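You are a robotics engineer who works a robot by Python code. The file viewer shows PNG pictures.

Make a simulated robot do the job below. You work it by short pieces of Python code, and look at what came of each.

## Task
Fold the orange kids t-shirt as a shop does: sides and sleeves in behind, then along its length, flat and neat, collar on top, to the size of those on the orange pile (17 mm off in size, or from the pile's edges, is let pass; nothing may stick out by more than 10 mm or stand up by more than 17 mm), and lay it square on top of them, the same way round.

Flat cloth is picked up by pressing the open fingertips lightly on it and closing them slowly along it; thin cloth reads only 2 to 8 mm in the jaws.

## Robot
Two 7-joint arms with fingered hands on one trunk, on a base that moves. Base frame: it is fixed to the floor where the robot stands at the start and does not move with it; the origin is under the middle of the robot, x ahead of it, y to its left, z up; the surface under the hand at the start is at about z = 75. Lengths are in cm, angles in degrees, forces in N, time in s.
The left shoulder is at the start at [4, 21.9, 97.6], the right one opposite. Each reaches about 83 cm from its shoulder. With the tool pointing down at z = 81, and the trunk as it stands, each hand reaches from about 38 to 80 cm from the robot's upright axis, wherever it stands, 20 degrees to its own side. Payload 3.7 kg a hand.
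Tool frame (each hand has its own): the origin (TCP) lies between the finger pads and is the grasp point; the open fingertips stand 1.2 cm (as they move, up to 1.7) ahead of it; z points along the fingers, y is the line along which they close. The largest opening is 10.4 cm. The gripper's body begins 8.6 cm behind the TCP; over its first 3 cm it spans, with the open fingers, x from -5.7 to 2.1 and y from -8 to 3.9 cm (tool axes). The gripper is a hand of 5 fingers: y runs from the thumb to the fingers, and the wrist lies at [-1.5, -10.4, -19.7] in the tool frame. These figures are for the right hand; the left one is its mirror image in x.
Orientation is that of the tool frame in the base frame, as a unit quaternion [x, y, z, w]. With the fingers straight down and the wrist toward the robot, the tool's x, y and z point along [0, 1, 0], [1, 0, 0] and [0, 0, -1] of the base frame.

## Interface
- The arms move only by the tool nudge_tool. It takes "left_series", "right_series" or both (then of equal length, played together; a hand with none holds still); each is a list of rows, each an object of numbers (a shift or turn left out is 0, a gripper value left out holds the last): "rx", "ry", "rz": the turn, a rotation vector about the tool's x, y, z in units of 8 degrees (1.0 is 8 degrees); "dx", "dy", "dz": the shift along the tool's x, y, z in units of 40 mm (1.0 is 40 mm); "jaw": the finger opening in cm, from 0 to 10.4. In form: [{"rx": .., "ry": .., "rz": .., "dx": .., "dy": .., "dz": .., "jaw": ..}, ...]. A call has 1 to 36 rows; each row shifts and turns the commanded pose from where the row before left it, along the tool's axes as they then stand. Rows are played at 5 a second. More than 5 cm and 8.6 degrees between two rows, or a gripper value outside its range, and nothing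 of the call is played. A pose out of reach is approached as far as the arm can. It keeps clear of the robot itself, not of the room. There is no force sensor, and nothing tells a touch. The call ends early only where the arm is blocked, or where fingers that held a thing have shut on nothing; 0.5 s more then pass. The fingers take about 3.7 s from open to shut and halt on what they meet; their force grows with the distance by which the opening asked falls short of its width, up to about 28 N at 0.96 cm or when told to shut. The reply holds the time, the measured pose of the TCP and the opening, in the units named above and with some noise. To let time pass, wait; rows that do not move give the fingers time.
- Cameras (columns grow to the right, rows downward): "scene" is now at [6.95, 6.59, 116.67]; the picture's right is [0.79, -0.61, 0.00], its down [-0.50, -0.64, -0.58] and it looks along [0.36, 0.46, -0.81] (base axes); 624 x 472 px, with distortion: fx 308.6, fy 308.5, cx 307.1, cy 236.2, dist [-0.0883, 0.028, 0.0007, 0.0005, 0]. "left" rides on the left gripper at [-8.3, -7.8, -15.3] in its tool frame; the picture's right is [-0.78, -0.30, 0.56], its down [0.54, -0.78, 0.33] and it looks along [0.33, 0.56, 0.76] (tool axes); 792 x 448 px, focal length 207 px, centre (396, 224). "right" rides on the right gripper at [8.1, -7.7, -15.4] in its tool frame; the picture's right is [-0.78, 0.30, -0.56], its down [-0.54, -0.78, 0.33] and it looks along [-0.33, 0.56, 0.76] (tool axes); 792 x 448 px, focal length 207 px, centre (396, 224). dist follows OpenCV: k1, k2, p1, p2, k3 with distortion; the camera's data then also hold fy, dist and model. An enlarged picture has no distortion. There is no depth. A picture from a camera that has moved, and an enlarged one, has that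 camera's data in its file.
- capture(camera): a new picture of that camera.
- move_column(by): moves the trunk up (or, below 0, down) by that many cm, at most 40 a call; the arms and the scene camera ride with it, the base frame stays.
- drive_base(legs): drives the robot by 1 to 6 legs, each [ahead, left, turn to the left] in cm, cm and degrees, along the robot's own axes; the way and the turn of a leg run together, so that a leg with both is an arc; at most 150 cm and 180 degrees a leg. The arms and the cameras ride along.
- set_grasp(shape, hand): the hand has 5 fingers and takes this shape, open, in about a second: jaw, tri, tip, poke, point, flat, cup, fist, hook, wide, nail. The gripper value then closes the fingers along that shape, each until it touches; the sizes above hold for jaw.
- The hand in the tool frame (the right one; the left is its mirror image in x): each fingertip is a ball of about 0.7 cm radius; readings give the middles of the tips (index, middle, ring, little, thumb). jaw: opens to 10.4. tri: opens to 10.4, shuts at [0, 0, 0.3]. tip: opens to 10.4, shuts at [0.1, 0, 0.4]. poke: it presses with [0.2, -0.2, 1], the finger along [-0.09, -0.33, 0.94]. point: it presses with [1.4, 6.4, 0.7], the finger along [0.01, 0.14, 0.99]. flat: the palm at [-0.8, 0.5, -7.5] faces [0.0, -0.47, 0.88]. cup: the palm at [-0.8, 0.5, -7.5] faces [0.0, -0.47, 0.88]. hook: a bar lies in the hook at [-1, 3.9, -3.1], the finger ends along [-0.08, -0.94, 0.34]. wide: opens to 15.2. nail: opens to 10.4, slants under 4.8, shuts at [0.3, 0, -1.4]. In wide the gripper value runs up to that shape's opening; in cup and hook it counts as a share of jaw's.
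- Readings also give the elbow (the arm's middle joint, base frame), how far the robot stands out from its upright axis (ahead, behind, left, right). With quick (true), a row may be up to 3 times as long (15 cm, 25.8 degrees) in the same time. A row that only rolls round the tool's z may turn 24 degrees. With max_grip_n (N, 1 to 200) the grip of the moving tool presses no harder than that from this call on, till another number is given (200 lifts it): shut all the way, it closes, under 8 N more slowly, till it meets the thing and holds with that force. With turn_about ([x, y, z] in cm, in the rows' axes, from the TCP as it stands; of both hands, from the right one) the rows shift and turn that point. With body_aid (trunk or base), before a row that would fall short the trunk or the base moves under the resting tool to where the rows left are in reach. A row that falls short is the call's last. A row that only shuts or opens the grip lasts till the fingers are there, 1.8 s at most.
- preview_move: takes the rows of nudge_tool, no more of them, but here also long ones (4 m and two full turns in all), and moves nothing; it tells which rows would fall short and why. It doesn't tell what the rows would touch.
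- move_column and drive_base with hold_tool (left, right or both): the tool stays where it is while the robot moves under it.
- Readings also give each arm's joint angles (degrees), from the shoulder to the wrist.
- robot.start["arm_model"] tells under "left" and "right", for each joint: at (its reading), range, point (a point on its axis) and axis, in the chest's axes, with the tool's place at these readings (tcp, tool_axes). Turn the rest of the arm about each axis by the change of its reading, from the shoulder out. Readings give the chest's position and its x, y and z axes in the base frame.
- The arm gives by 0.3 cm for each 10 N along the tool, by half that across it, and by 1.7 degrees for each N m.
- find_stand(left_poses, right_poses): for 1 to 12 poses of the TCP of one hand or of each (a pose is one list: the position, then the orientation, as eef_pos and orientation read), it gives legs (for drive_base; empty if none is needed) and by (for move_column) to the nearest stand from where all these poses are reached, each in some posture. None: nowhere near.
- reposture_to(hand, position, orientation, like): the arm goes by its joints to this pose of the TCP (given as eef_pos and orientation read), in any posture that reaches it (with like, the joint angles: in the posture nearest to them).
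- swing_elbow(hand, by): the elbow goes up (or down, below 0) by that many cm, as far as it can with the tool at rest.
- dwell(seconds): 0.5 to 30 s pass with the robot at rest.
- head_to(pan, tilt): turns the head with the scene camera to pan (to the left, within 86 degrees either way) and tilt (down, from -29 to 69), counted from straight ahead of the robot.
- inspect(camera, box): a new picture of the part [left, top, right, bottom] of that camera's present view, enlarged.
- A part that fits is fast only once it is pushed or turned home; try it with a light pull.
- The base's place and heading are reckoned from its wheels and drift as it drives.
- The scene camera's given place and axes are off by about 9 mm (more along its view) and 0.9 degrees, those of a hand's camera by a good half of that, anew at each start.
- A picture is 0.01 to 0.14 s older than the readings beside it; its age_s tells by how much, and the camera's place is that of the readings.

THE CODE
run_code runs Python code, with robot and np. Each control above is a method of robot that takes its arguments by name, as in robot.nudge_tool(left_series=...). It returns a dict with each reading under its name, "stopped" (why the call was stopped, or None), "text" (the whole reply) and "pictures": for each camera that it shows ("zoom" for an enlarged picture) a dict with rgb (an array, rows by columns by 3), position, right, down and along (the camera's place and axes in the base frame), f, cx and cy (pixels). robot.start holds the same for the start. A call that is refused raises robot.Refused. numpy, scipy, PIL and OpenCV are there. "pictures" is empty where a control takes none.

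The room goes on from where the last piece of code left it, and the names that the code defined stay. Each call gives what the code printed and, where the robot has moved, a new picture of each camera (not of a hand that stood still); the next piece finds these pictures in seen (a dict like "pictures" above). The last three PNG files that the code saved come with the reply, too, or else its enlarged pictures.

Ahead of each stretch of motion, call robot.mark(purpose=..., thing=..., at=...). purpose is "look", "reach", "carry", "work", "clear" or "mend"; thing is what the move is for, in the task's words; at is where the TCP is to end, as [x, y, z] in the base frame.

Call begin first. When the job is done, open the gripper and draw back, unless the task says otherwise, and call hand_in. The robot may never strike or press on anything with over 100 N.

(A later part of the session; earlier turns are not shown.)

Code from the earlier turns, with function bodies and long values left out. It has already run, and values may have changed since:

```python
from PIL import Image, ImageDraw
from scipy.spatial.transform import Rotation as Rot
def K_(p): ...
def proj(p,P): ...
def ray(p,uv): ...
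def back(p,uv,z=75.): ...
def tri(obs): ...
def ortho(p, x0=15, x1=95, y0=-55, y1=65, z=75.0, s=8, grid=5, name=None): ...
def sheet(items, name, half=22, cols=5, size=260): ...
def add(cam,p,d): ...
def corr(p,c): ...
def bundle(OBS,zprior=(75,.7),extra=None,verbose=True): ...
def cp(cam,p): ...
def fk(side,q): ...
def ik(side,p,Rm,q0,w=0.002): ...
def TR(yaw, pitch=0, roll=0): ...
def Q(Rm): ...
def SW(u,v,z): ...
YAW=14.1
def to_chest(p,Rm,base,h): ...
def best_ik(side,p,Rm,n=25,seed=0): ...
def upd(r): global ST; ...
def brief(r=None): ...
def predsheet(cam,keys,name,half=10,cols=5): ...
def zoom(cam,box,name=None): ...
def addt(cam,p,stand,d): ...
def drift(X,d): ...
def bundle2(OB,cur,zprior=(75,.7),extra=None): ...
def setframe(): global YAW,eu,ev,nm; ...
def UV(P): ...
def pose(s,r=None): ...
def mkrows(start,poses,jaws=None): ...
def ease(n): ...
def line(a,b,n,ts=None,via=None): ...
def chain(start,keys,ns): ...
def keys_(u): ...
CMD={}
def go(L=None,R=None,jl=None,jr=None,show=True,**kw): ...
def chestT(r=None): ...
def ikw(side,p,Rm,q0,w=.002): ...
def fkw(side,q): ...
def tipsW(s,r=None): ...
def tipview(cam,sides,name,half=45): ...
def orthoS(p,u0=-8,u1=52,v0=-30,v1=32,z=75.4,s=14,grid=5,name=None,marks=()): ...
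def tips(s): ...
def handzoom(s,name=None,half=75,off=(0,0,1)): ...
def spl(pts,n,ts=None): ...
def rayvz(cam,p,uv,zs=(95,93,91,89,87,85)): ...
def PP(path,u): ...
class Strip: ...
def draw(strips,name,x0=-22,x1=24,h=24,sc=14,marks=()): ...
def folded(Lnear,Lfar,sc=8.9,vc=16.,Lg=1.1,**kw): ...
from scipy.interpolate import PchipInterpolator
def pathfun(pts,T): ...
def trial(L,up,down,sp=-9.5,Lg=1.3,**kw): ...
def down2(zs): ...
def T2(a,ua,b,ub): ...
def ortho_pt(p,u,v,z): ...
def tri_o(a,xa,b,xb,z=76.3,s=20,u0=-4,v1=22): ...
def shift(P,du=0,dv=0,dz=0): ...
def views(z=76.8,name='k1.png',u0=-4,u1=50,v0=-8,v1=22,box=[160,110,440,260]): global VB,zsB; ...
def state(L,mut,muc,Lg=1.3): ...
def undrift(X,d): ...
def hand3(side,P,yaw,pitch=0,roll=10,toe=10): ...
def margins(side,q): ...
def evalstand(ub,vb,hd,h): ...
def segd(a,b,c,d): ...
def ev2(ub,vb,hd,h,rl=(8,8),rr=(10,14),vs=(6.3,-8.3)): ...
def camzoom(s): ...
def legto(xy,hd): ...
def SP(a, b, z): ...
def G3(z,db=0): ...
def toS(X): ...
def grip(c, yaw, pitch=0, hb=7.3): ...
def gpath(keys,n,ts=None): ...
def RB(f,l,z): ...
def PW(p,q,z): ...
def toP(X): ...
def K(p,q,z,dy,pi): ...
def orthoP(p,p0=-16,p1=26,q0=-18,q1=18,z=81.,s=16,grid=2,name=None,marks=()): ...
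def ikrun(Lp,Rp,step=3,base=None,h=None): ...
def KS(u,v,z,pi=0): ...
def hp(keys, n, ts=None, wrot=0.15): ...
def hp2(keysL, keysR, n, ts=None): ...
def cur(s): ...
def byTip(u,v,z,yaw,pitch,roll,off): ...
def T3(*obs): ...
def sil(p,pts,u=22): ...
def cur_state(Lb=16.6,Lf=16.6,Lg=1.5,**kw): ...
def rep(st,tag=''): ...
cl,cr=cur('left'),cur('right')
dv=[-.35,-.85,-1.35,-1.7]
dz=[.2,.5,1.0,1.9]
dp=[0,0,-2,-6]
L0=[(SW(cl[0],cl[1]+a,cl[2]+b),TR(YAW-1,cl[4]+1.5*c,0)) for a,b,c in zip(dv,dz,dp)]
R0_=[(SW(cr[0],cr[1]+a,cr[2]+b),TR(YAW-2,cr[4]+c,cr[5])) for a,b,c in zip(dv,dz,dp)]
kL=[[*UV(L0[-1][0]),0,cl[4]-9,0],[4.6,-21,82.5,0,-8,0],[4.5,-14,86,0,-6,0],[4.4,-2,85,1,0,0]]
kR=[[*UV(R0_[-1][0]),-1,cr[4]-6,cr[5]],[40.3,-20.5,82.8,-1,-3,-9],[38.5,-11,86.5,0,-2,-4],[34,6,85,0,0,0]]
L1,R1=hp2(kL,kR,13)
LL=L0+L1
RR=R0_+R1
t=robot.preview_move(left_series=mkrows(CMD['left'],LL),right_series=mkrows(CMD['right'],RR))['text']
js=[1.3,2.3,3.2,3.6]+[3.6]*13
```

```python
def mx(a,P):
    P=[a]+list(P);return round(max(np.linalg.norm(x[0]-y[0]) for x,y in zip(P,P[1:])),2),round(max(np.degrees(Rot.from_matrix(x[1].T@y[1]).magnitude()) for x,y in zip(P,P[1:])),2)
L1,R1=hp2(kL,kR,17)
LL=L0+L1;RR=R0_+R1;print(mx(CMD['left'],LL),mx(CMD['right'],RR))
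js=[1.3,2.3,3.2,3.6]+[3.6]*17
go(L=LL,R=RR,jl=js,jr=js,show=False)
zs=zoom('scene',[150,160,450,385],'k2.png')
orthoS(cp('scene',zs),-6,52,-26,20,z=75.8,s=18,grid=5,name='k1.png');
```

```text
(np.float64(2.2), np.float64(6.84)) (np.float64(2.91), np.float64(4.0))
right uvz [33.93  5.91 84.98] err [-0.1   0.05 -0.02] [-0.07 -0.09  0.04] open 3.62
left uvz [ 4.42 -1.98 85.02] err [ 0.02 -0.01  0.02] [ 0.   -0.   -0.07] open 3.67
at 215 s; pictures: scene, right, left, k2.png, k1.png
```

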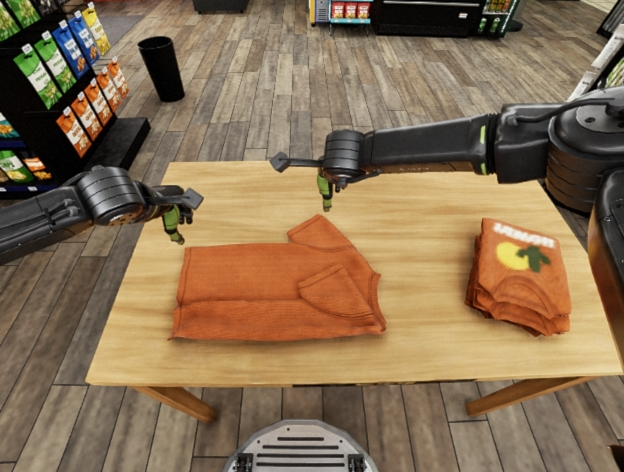

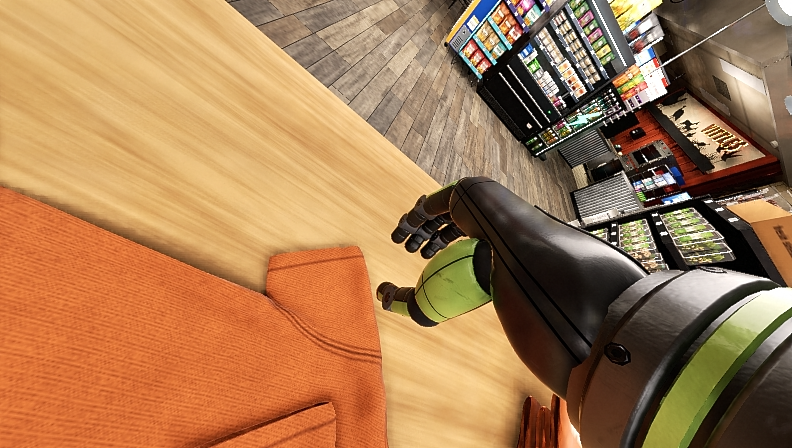

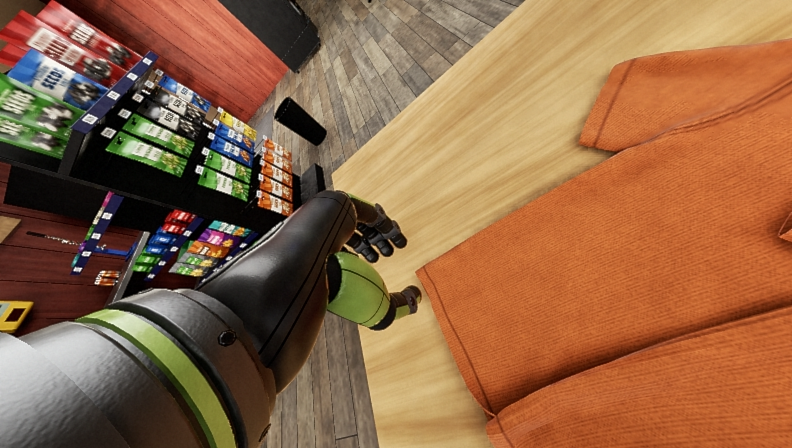

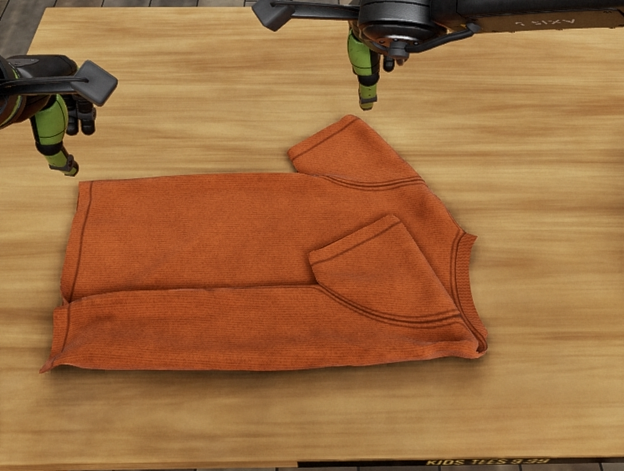

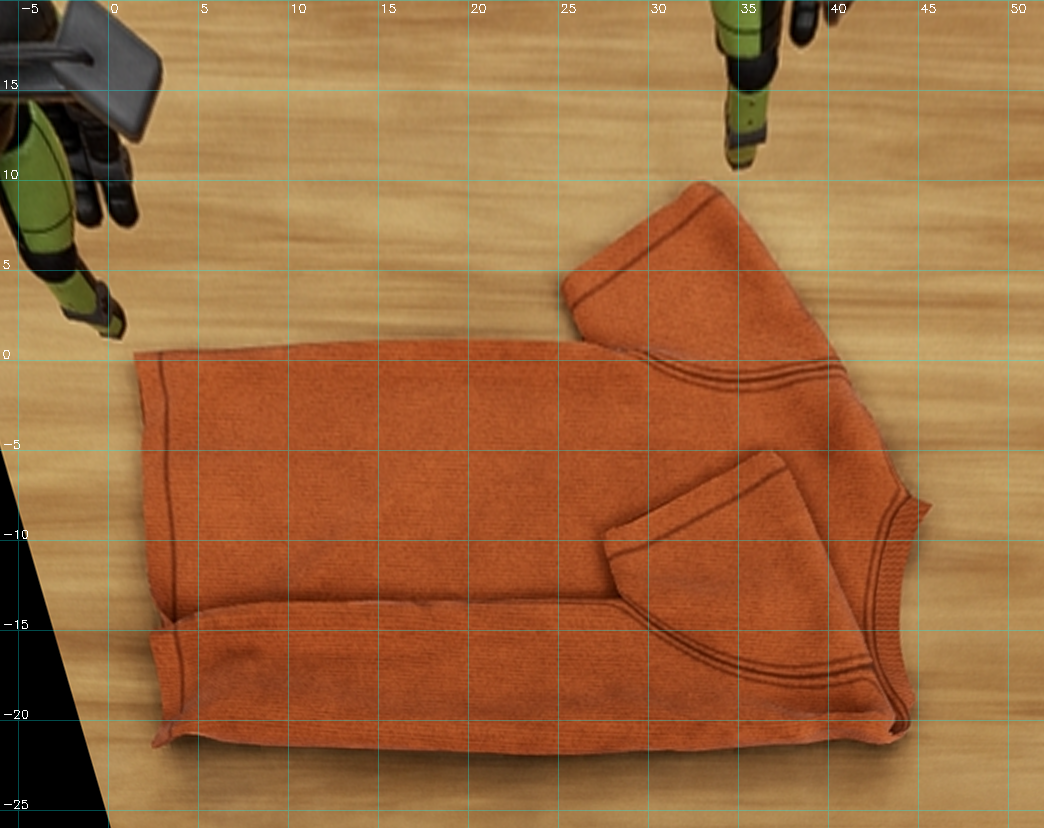

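```python
za=zoom('scene',[160,285,225,350]);zb=zoom('scene',[335,260,410,345])
Image.fromarray(np.hstack([za['rgb'],zb['rgb']])).save('k1.png')
zl=zoom('left',[400,230,640,448],'k2.png');zr=zoom('right',[230,220,430,448])
A=orthoS(cp('left',zl),-2,14,-16,4,z=75.3,s=30,grid=2);B=orthoS(cp('right',zr),22,46,-8,12,z=75.3,s=30,grid=2)
Image.fromarray(np.hstack([A,B])).save('k3.png')
```

```text
at 215 s; pictures: k1.png, k2.png, k3.png
```

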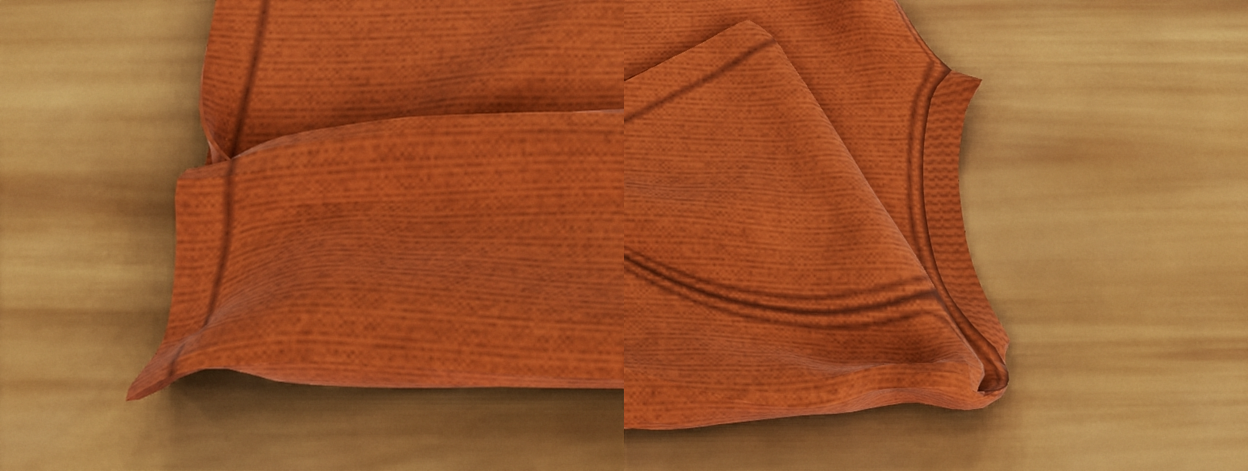

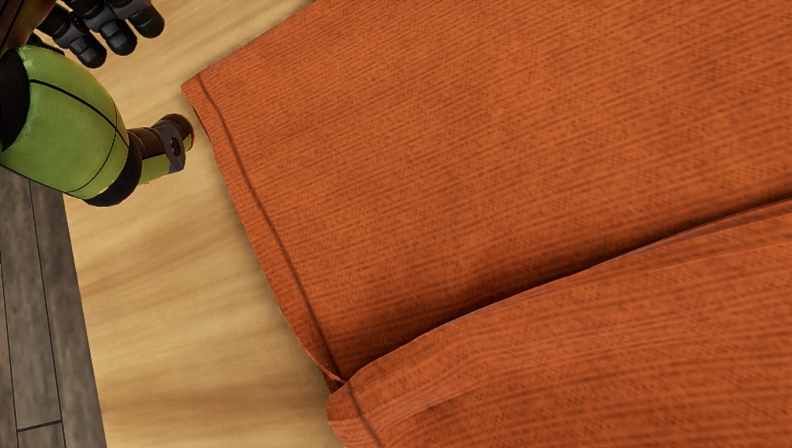

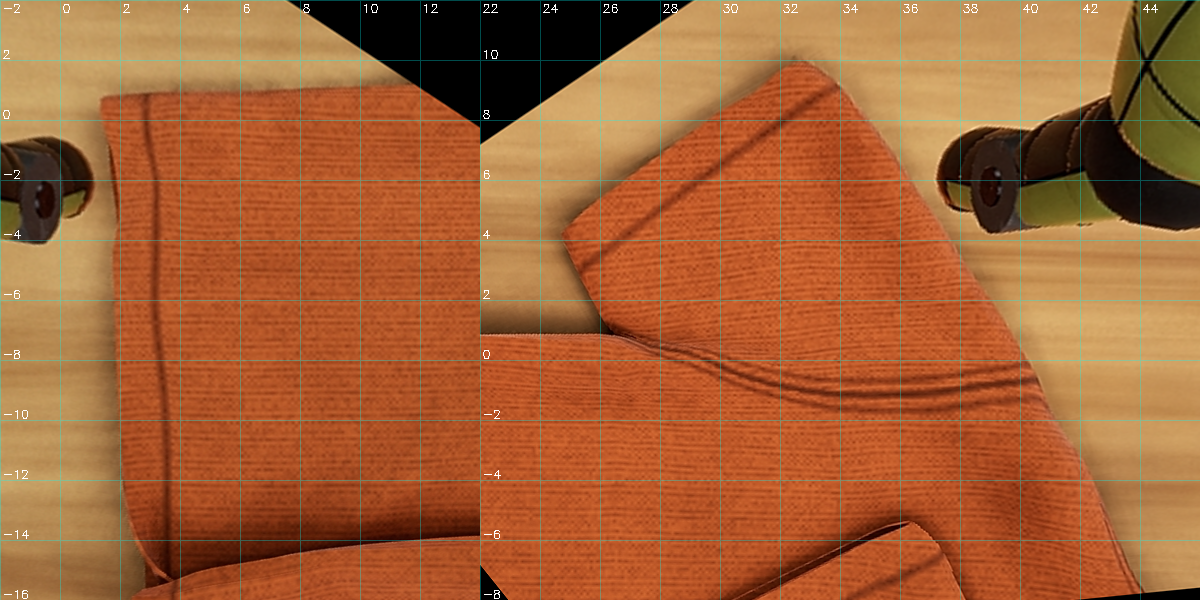

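```python
def overfold(edge,grip,keys,Lg=1.6,mut=.25,muc=1.,T=2.4,Lb=32):
    S=np.arange(edge-Lb,grip+.401,.4);S+=grip+.4-S[-1]
    X=np.stack([S,0*S+.18],1);g=grip-1.1
    for i,s_ in enumerate(S):
        if s_>g:
            a=min((s_-g)/.7,np.pi/2);ex=max(0,s_-g-1.1);X[i]=[g+.7*np.sin(a),.18+.7*(1-np.cos(a))+ex]
    st=Strip(S,X,Lg=Lg,mut=mut,muc=muc);n=len(S);idx=[n-2,n-1]
    k=np.array([[*X[n-2],0]]+keys,float);d=np.r_[0,np.cumsum(np.linalg.norm(np.diff(k[:,:2],axis=0),axis=1))];d/=d[-1]
    tt=np.linspace(0,1,300);tab=PchipInterpolator(d,k)(.35*tt+.65*tt*tt*(3-2*tt))
    def hand(t):
        x,h,p=[np.interp(t/T,tt,tab[:,j]) for j in range(3)];p=np.radians(p)
        return np.array([[x,h],[x-.4*np.sin(p),h+.4*np.cos(p)]])
    sn=[st.x.copy()]
    for j in range(4): st.run(T/4,lambda t:hand(t+j*T/4),idx);sn.append(st.x.copy())
    a=st.x[:,0].argmax();slide=st.x[0,0]-S[0]
    # release with the rest of the edge added, straight on
    m=int(round((edge-S[-1])/.4));e=st.x[-1]-st.x[-2]
    s2=Strip(np.r_[S,S[-1]+.4*np.arange(1,m+1)],np.vstack([st.x]+[st.x[-1]+e*(i+1) for i in range(m)]),Lg=Lg,mut=mut,muc=muc).run(.8);sn.append(s2.x.copy())
    b=s2.x[:,0].argmax()
    print('held rim %.1f (rel. body %.1f) slide %.1f | released rim rel. body %.1f, flap %.1f, slide %.1f loft %.1f'%(st.x[a,0],st.x[a,0]-slide,slide,s2.x[b,0]-(s2.x[0,0]-S[0]),edge-s2.S[b],s2.x[0,0]-S[0],s2.x[:,1].max()))
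    return sn
ims=[]
for keys in ([[-3.2,2.6,5],[-5.5,4.2,15],[-8,3.6,25],[-9.3,2.5,28]],[[-3.2,2.6,5],[-6,5,15],[-9,4,25],[-10.5,2.5,28]],[[-3.2,3.2,5],[-6,6,15],[-9.5,4.5,25],[-11,2.2,28]]):
    ims.append(draw(overfold(.9,-2.2,keys),None,x0=-16,x1=12,h=9,sc=26))
for keys in ([[2,3.6,0],[-3.5,8.7,10],[-8,6,20],[-11.6,2.2,25]],):
    ims.append(draw(overfold(10,4.85,keys,Lb=48),None,x0=-16,x1=12,h=11,sc=26))
Image.fromarray(np.vstack(ims)).save('k1.png')
```

```text
held rim -6.3 (rel. body -6.3) slide -0.0 | released rim rel. body -5.5, flap 5.9, slide 0.0 loft 1.6
held rim -6.9 (rel. body -6.9) slide -0.0 | released rim rel. body -6.4, flap 6.7, slide 0.0 loft 1.7
held rim -7.1 (rel. body -7.1) slide 0.1 | released rim rel. body -6.8, flap 7.5, slide 0.1 loft 1.6
held rim -4.2 (rel. body -4.2) slide 0.0 | released rim rel. body -3.9, flap 13.5, slide 0.0 loft 1.7
at 215 s; pictures: k1.png
```

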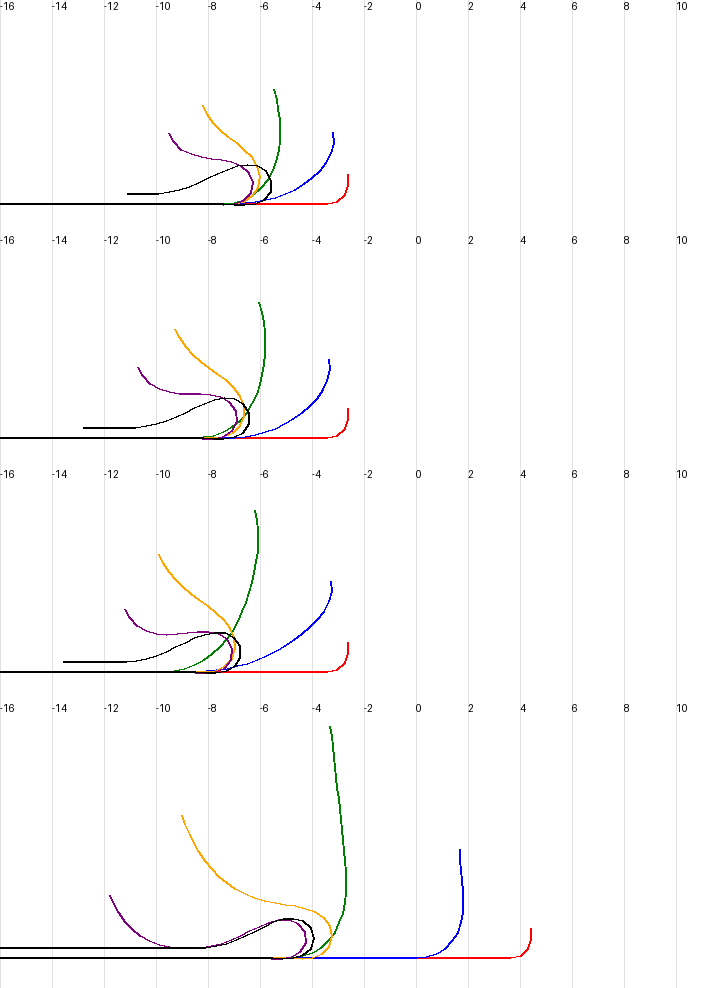

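```python
robot.mark(purpose='reach',thing='orange kids t-shirt (second side: hem corner and sleeve)',at=list(SW(32.1,6.2,76.1)))
kL=[cur('left'),[4.3,-1.6,80,1,0,0],[4.3,-1.6,77.2,1,0,0]];kR=[cur('right'),[32.3,6.2,80,0,0,0],[32.2,6.2,77.2,0,0,0]]
L1,R1=hp2(kL,kR,5)
L2,R2=hp2([kL[-1],[4.3,-1.6,76.0,1,0,0]],[kR[-1],[32.2,6.2,76.08,0,0,0]],3,ts=[.55,.9,1])
go(L=L1+L2,R=R1+R2,jl=[3.1,2.6]+[2.6]*6,jr=[3.6]*8,show=False)
print(UV(tipsW('left')),UV(tipsW('right')))
zl=handzoom('left','k1.png',half=70);zr=handzoom('right','k2.png',half=70)
```

```text
right uvz [32.1   6.11 76.15] err [-0.11  0.08  0.07] [-0.16 -0.02 -0.21] open 3.62
left uvz [ 4.3  -1.56 76.19] err [0.03 0.01 0.19] [ 0.02 -0.16 -0.07] open 2.54
[[ 4.91  0.42 75.81]
 [ 3.25  0.48 75.81]
 [ 1.62  0.44 76.24]
 [ 0.13  0.68 77.35]
 [ 4.32 -3.7  75.92]] [[31.54  8.63 75.79]
 [33.21  8.58 75.78]
 [35.    8.64 76.18]
 [36.45  8.65 77.37]
 [32.09  3.53 75.87]]
at 217 s; pictures: scene, right, left, k1.png, k2.png
```

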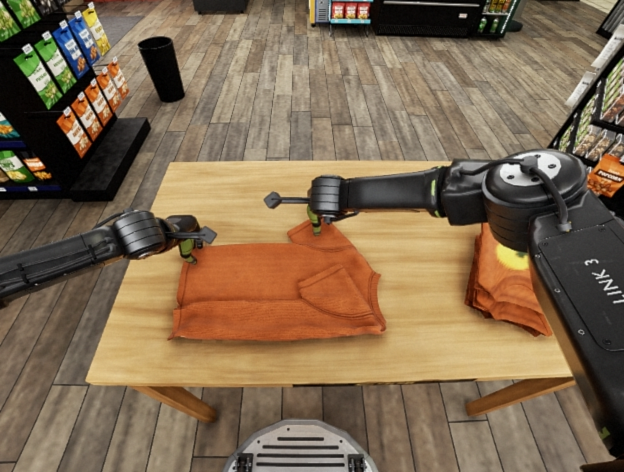

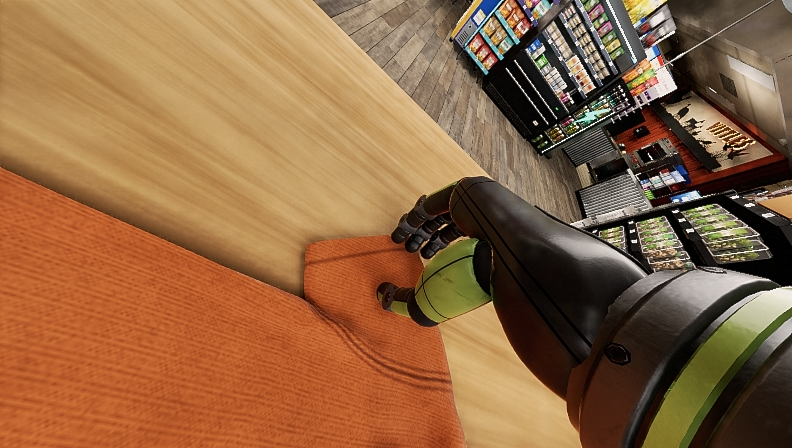

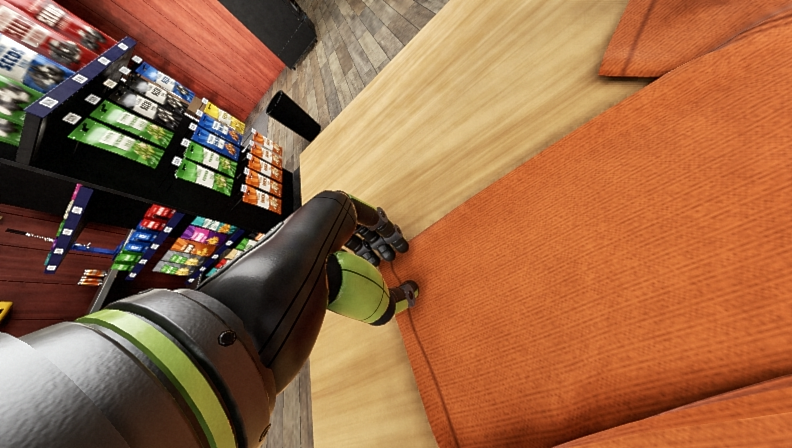

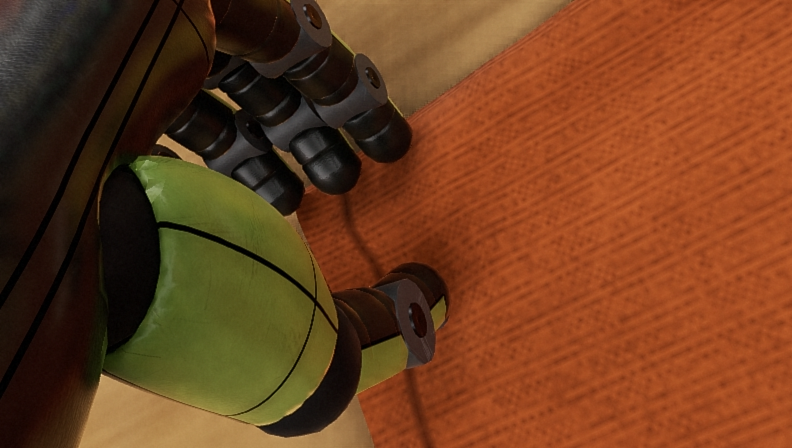

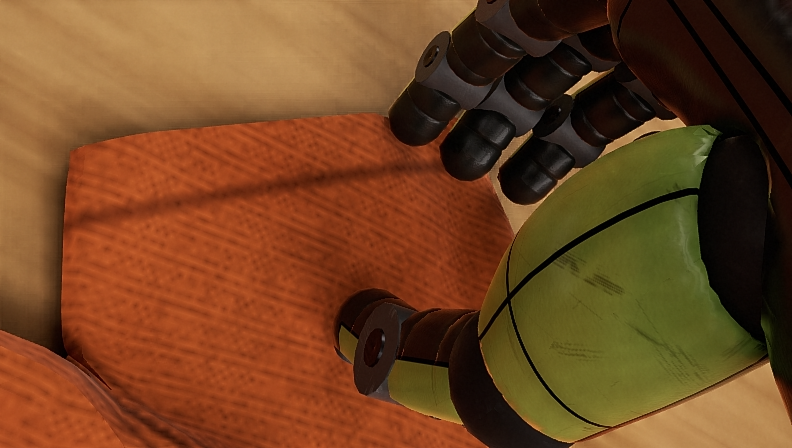

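```python
robot.mark(purpose='work',thing='orange kids t-shirt (fold the second side and sleeve in)',at=list(SW(32.2,-12,77.7)))
oR=[3.6,3.2,2.8,2.4,2.0,1.6,1.25,0,0,0];oL=[2.6,2.6,2.6,2.6,2.15,1.7,1.25,0,0,0]
def sh(o,o0,i): return -(o0-o)/2 if o>0 else -(o0-1.25)/2-[.35,.7,.9][i-7]
Lp=[(SW(4.3,-1.6+sh(o,2.6,i),75.95),TR(YAW)) for i,o in enumerate(oL)]
Rp=[(SW(32.2,6.2+sh(o,3.6,i),75.88),TR(YAW-1)) for i,o in enumerate(oR)]
go(L=Lp,R=Rp,jl=oL,jr=oR,show=False)
print(UV(tipsW('left')),UV(tipsW('right')))
cl,cr=cur('left'),cur('right')
kL=[cl,[4.3,-3.8,78.1,1,5,0],[4.3,-6.1,79.8,1,15,0],[4.3,-8.7,79.2,1,24,0],[4.3,-10.2,78.0,1,27,0]]
kR=[cr,[32.2,1.7,79.1,0,2,0],[32.2,-3.9,84.2,0,10,0],[32.2,-8.5,81.6,0,16,0],[32.2,-12.1,77.8,0,18,0]]
LF,RF=hp2(kL,kR,16)
print(robot.preview_move(left_series=mkrows(CMD['left'],LF),right_series=mkrows(CMD['right'],RF))['text'][:200])
go(L=LF[:5],R=RF[:5],jl=[0]*5,jr=[0]*5,show=False)
zl=handzoom('left','k1.png',half=70);zr=handzoom('right','k2.png',half=100)
zs=zoom('scene',[150,160,450,385]);orthoS(cp('scene',zs),-6,52,-26,20,z=75.8,s=18,grid=5,name='k3.png');
```

```text
right uvz [32.12  4.21 76.15] err [0.07 0.09 0.27] [-0.06 -0.25 -0.21] open 0.59
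left uvz [ 4.27 -3.1  76.11] err [0.07 0.05 0.16] [ 0.02 -0.16 -0.07] open 0.76
[[ 4.98 -1.85 75.74]
 [ 3.2  -2.33 75.9 ]
 [ 1.56 -2.43 76.11]
 [-0.07 -2.21 77.34]
 [ 4.47 -3.23 76.26]] [[31.4   5.34 75.73]
 [33.3   4.77 75.96]
 [34.97  4.88 76.23]
 [36.31  4.9  77.32]
 [31.79  4.32 76.37]]
every row is in reach
left fingertips at the last pose, as now bent (base frame): [[35.6, 48.5, 78.2], [34.6, 50.1, 78.1], [34.2, 51.7, 78.3], [33.5, 53.2, 79.5], [34.1, 48.7, 78.0]]
right fingertips 
right uvz [32.16  0.43 80.58] err [-0.09  0.02  0.03] [ 0.21  0.09 -0.12] open 0.03
left uvz [ 4.32 -4.19 78.7 ] err [ 0.01 -0.01  0.03] [-0.06 -0.06 -0.22] open 0.14
at 222 s; pictures: scene, right, left, k1.png, k2.png, k3.png
```

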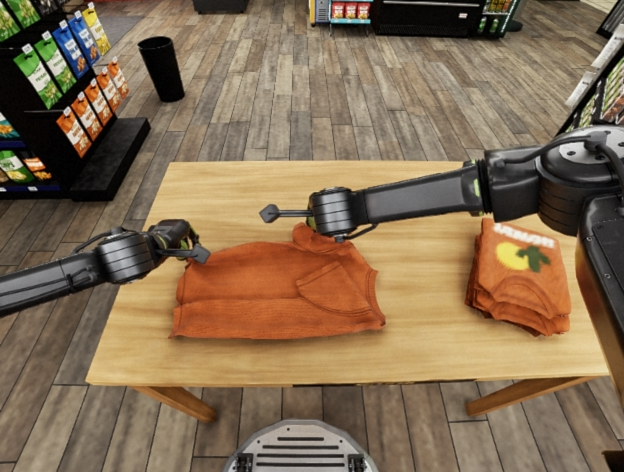

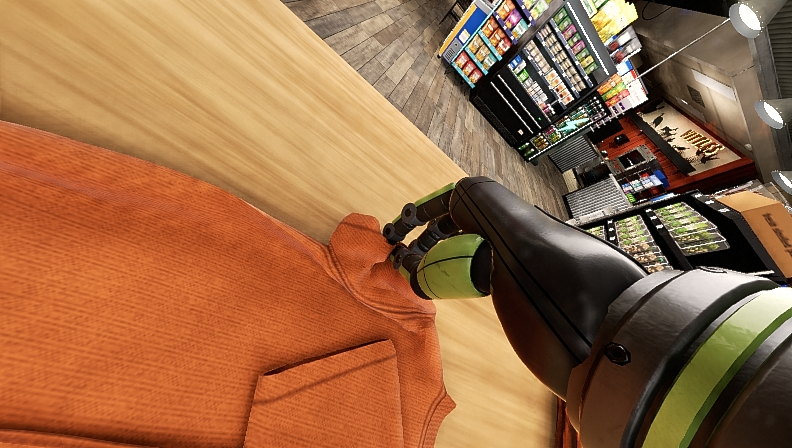

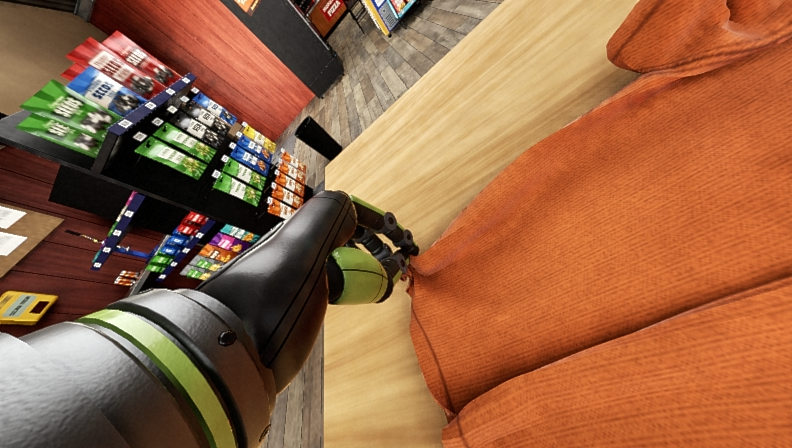

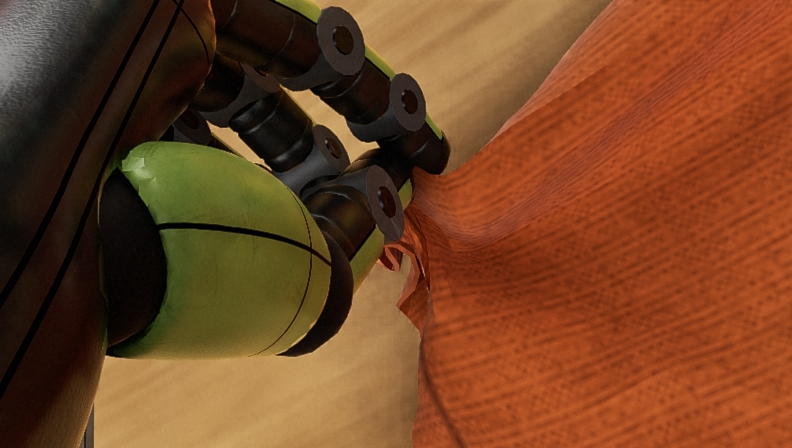

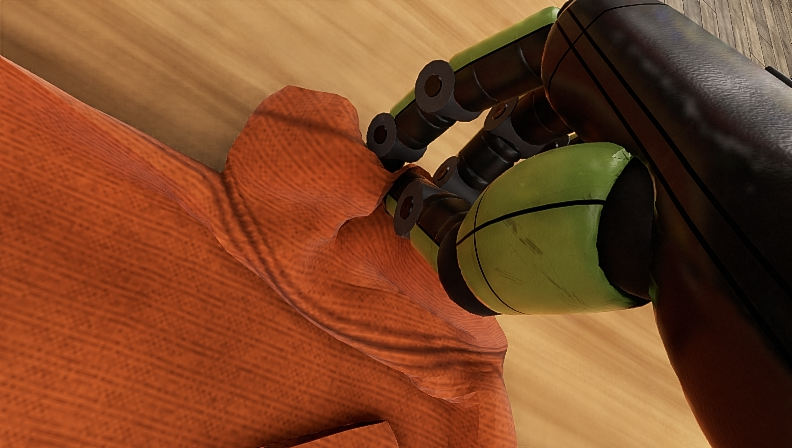

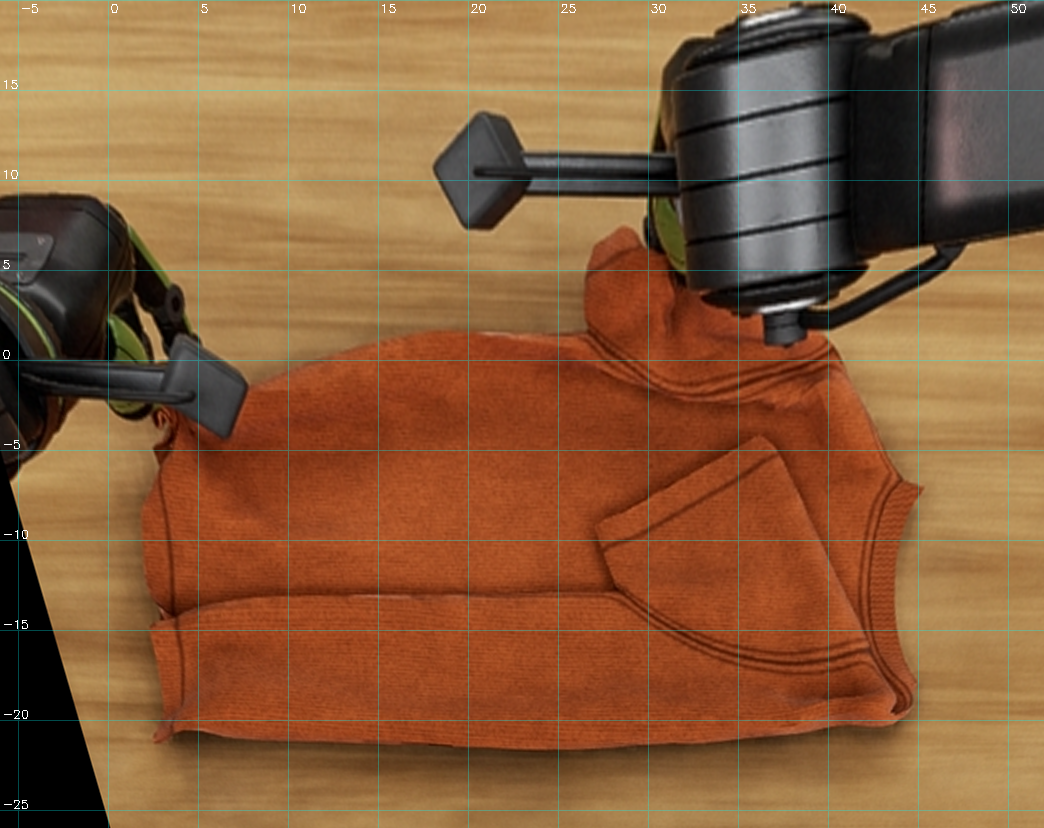

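```python
go(L=LF[5:11],R=RF[5:11],jl=[0]*6,jr=[0]*6,show=False)
print(UV(tipsW('left')),UV(tipsW('right')))
zl=handzoom('left','k1.png',half=140);zr=handzoom('right','k2.png',half=140)
zs=zoom('scene',[150,160,450,385]);orthoS(cp('scene',zs),-6,52,-26,20,z=75.8,s=18,grid=5,name='k3.png');
```

```text
right uvz [32.07 -8.16 81.92] err [-0.13  0.1  -0.02] [-0.11 -0.01  0.21] open 0.0
left uvz [ 4.27 -8.46 79.27] err [ 0.01  0.04 -0.02] [-0.07  0.09  0.11] open 0.08
[[ 5.64 -7.25 79.17]
 [ 3.2  -8.19 79.34]
 [ 1.51 -8.32 79.34]
 [-0.07 -8.39 80.56]
 [ 4.72 -7.89 79.89]] [[31.47 -6.56 81.7 ]
 [33.07 -8.29 81.86]
 [34.88 -8.03 81.98]
 [36.39 -8.32 83.2 ]
 [31.57 -7.63 82.26]]
at 224 s; pictures: scene, right, left, k1.png, k2.png, k3.png
```

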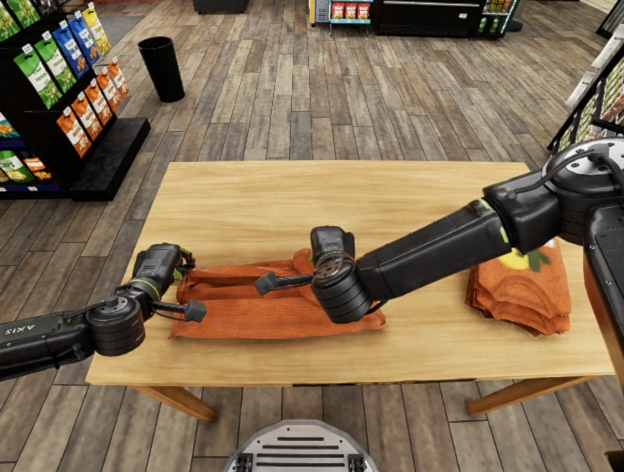

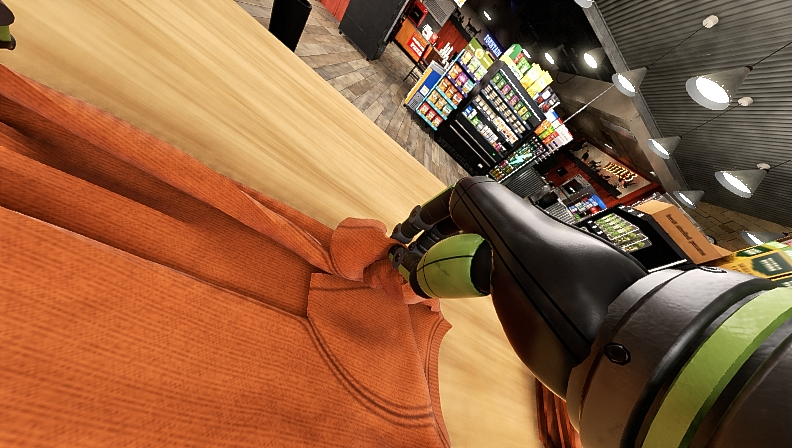

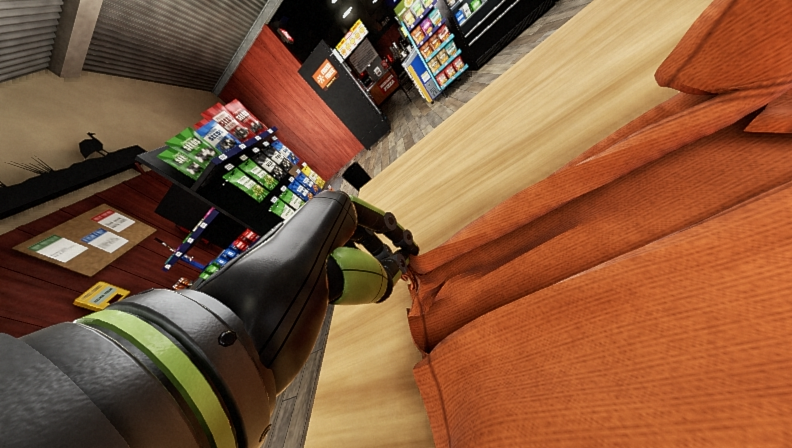

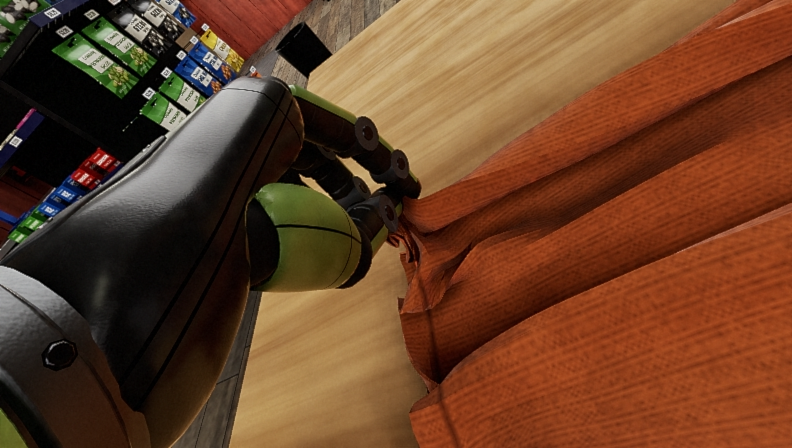

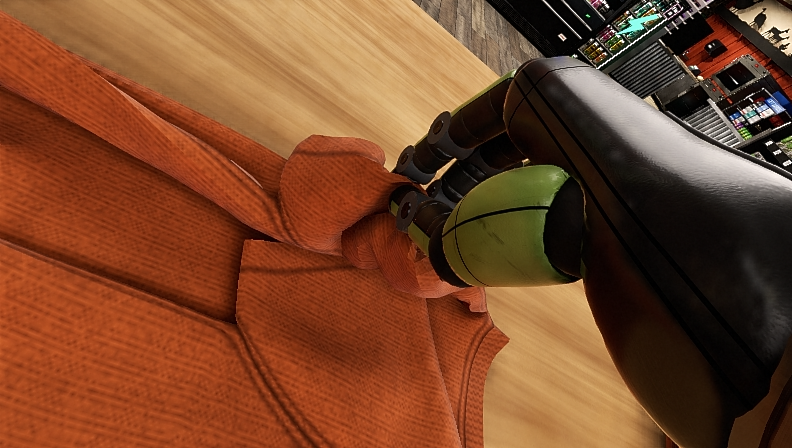

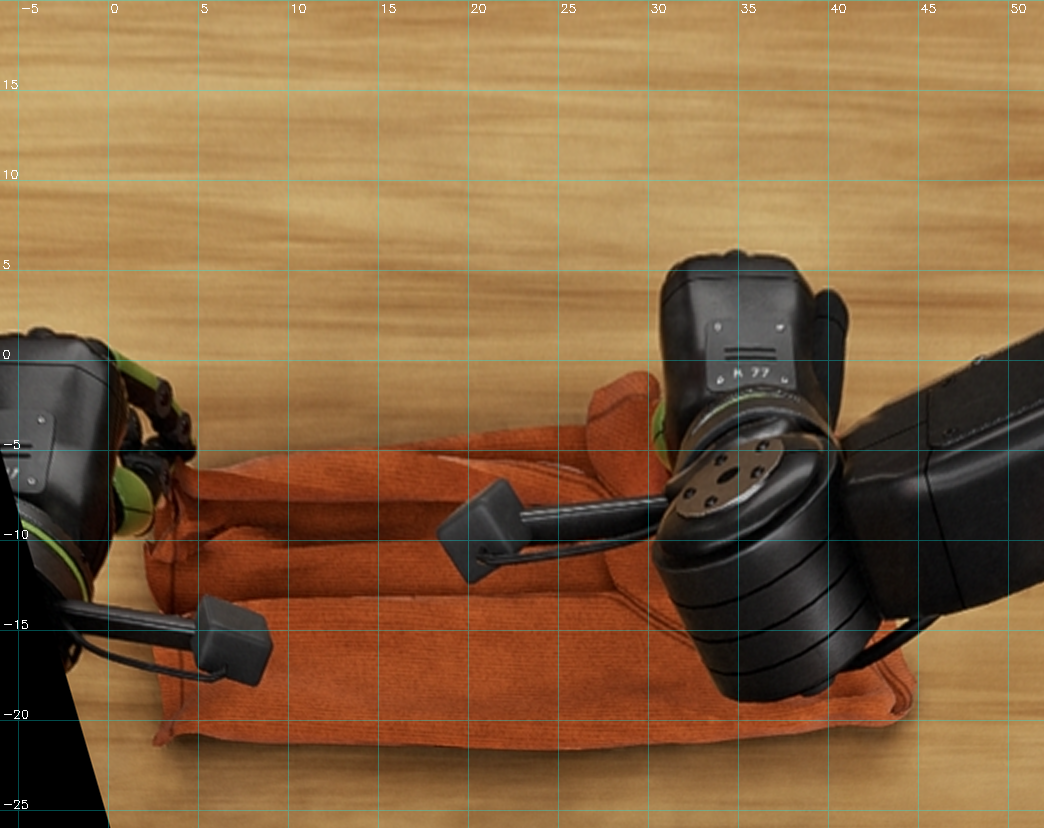

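```python
zs2=zoom('scene',[160,235,330,345],'k1.png');zl=zoom('left',[395,40,792,380],'k2.png');zr=zoom('right',[0,50,470,380],'k3.png')
```

```text
at 225 s; pictures: k1.png, k2.png, k3.png
```

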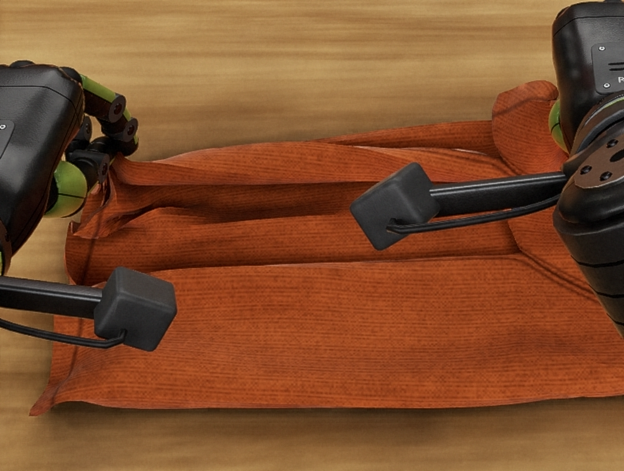

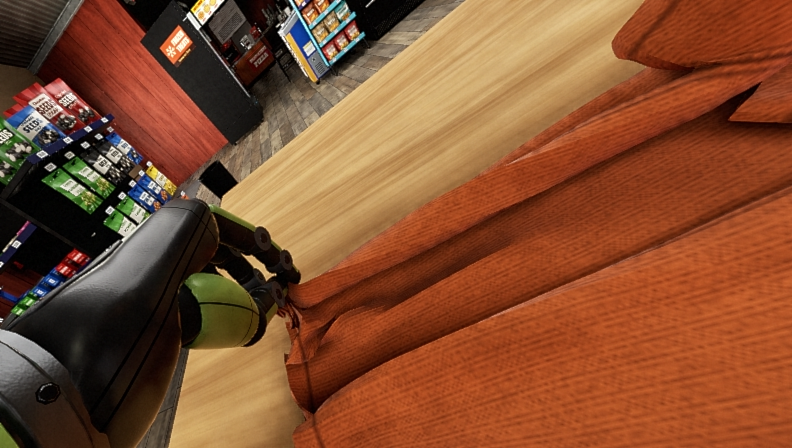

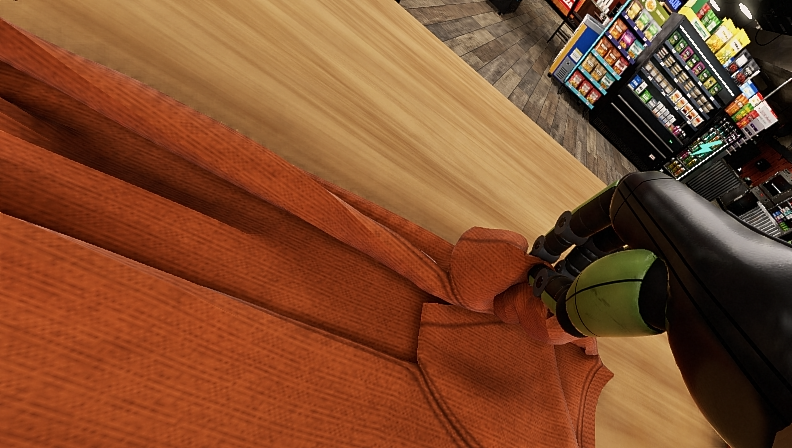

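```python
S_,R_,L_=cp('scene',zs2),cp('right',zr),cp('left',zl)
print('armpit',T3((S_,(501,158)),(R_,(451,276)),(L_,(692,67))))
print('cuff low',T3((S_,(495,100)),(R_,(458,238)),(L_,(612,48))))
print('near cuff',T3((R_,(423,303)),(L_,(729,120))))
print('hem ridge',T3((S_,(70,222)),(L_,(287,355))),T3((S_,(158,207)),(L_,(340,315))))
for u in(12,):
    print('ridge s',sil(S_,[(230,220),(340,214)],u),'\n l',sil(L_,[(400,304),(520,240)],u),'\n r',sil(R_,[(0,130),(240,228)],u))
    print('flap near s',sil(S_,[(200,185),(340,183)],u),'\n l',sil(L_,[(380,273),(560,183)],u),'\n r',sil(R_,[(0,60),(250,190)],u))
    print('flap far s',sil(S_,[(200,150),(320,141)],u),'\n l',sil(L_,[(380,237),(490,173)],u),'\n r',sil(R_,[(0,20),(240,133)],u))
print('rim s',sil(S_,[(380,131),(480,121)],24),'\n l',sil(L_,[(540,134),(640,72)],24),'\n r',sil(R_,[(360,196),(445,240)],24))
```

```text
armpit (array([27.27, -7.93, 78.23]), np.float64(0.7))
cuff low (array([26.79, -4.98, 79.23]), np.float64(6.8))
near cuff (array([26.77, -9.61, 76.34]), np.float64(7.5))
hem ridge (array([ 1.5 , -9.38, 74.5 ]), np.float64(0.9)) (array([ 7.29, -9.64, 76.34]), np.float64(1.7))
ridge s [(-9.9, 75.1), (-10.4, 76), (-10.9, 77), (-11.5, 78), (-12.1, 79)] 
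 l [(-10.0, 75.1), (-10.6, 76), (-11.3, 77), (-12.0, 78), (-12.7, 79)] 
 r [(-9.5, 75.1), (-10.0, 76), (-10.6, 77), (-11.1, 78), (-11.7, 79)]
flap near s [(-7.5, 75.1), (-8.0, 76), (-8.6, 77), (-9.2, 78), (-9.8, 79)] 
 l [(-7.1, 75.1), (-7.9, 76), (-8.7, 77), (-9.6, 78), (-10.5, 79)] 
 r [(-6.8, 75.1), (-7.4, 76), (-8.1, 77), (-8.7, 78), (-9.4, 79)]
flap far s [(-4.7, 75.1), (-5.3, 76), (-6.0, 77), (-6.7, 78), (-7.3, 79)] 
 l [(-3.7, 75.1), (-4.7, 76), (-5.8, 77), (-6.9, 78), (-8.0, 79)] 
 r [(-3.4, 75.1), (-4.3, 76), (-5.2, 77), (-6.1, 78), (-7.1, 79)]
rim s [(-3.4, 75.1), (-4.0, 76), (-4.7, 77), (-5.4, 78), (-6.1, 79)] 
 l [(-3.0, 75.1), (-4.0, 76), (-5.1, 77), (-6.3, 78), (-7.4, 79)] 
 r [(-2.8, 75.1), (-3.6, 76), (-4.4, 77), (-5.3, 78), (-6.2, 79)]
at 225 s; pictures: none, as the robot has not moved
```

```python
kL=[cur('left'),[4.2,-9.8,78.7,1,29,0],[4.1,-10.8,78.0,1,33,0]]
for pe,ro in[(28,-8),(24,-8),(20,-8),(18,-4)]:
    kR=[cur('right'),[32.5,-10.5,80.0,-1,(16+pe)/2,ro/2],[32.8,-12.2,77.9,-3,pe,ro]]
    L1,R1=hp2(kL,kR,6)
    t=robot.preview_move(left_series=mkrows(CMD['left'],L1),right_series=mkrows(CMD['right'],R1))['text'];print(pe,ro,t[:100])
    if t.startswith('every row'): break
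if t.startswith('every row'):
    go(L=L1,R=R1,jl=[0]*6,jr=[0]*6,show=False)
    zl=zoom('left',[395,40,792,380],'k1.png');zr=zoom('right',[100,100,500,400],'k2.png')
    zs=zoom('scene',[150,160,450,385]);orthoS(cp('scene',zs),-6,52,-26,10,z=76.3,s=18,grid=5,name='k3.png')
```

```text
28 -8 every row is in reach
left fingertips at the last pose, as now bent (base frame): [[35.0, 47.9, 78.2
right uvz [ 32.7  -12.28  77.84] err [-0.1   0.08 -0.06] [0.16 0.17 0.2 ] open 0.0
left uvz [  4.12 -10.76  78.02] err [ 0.04 -0.01  0.02] [-0.18 -0.02 -0.07] open 0.08
at 227 s; pictures: scene, right, left, k1.png, k2.png, k3.png
```

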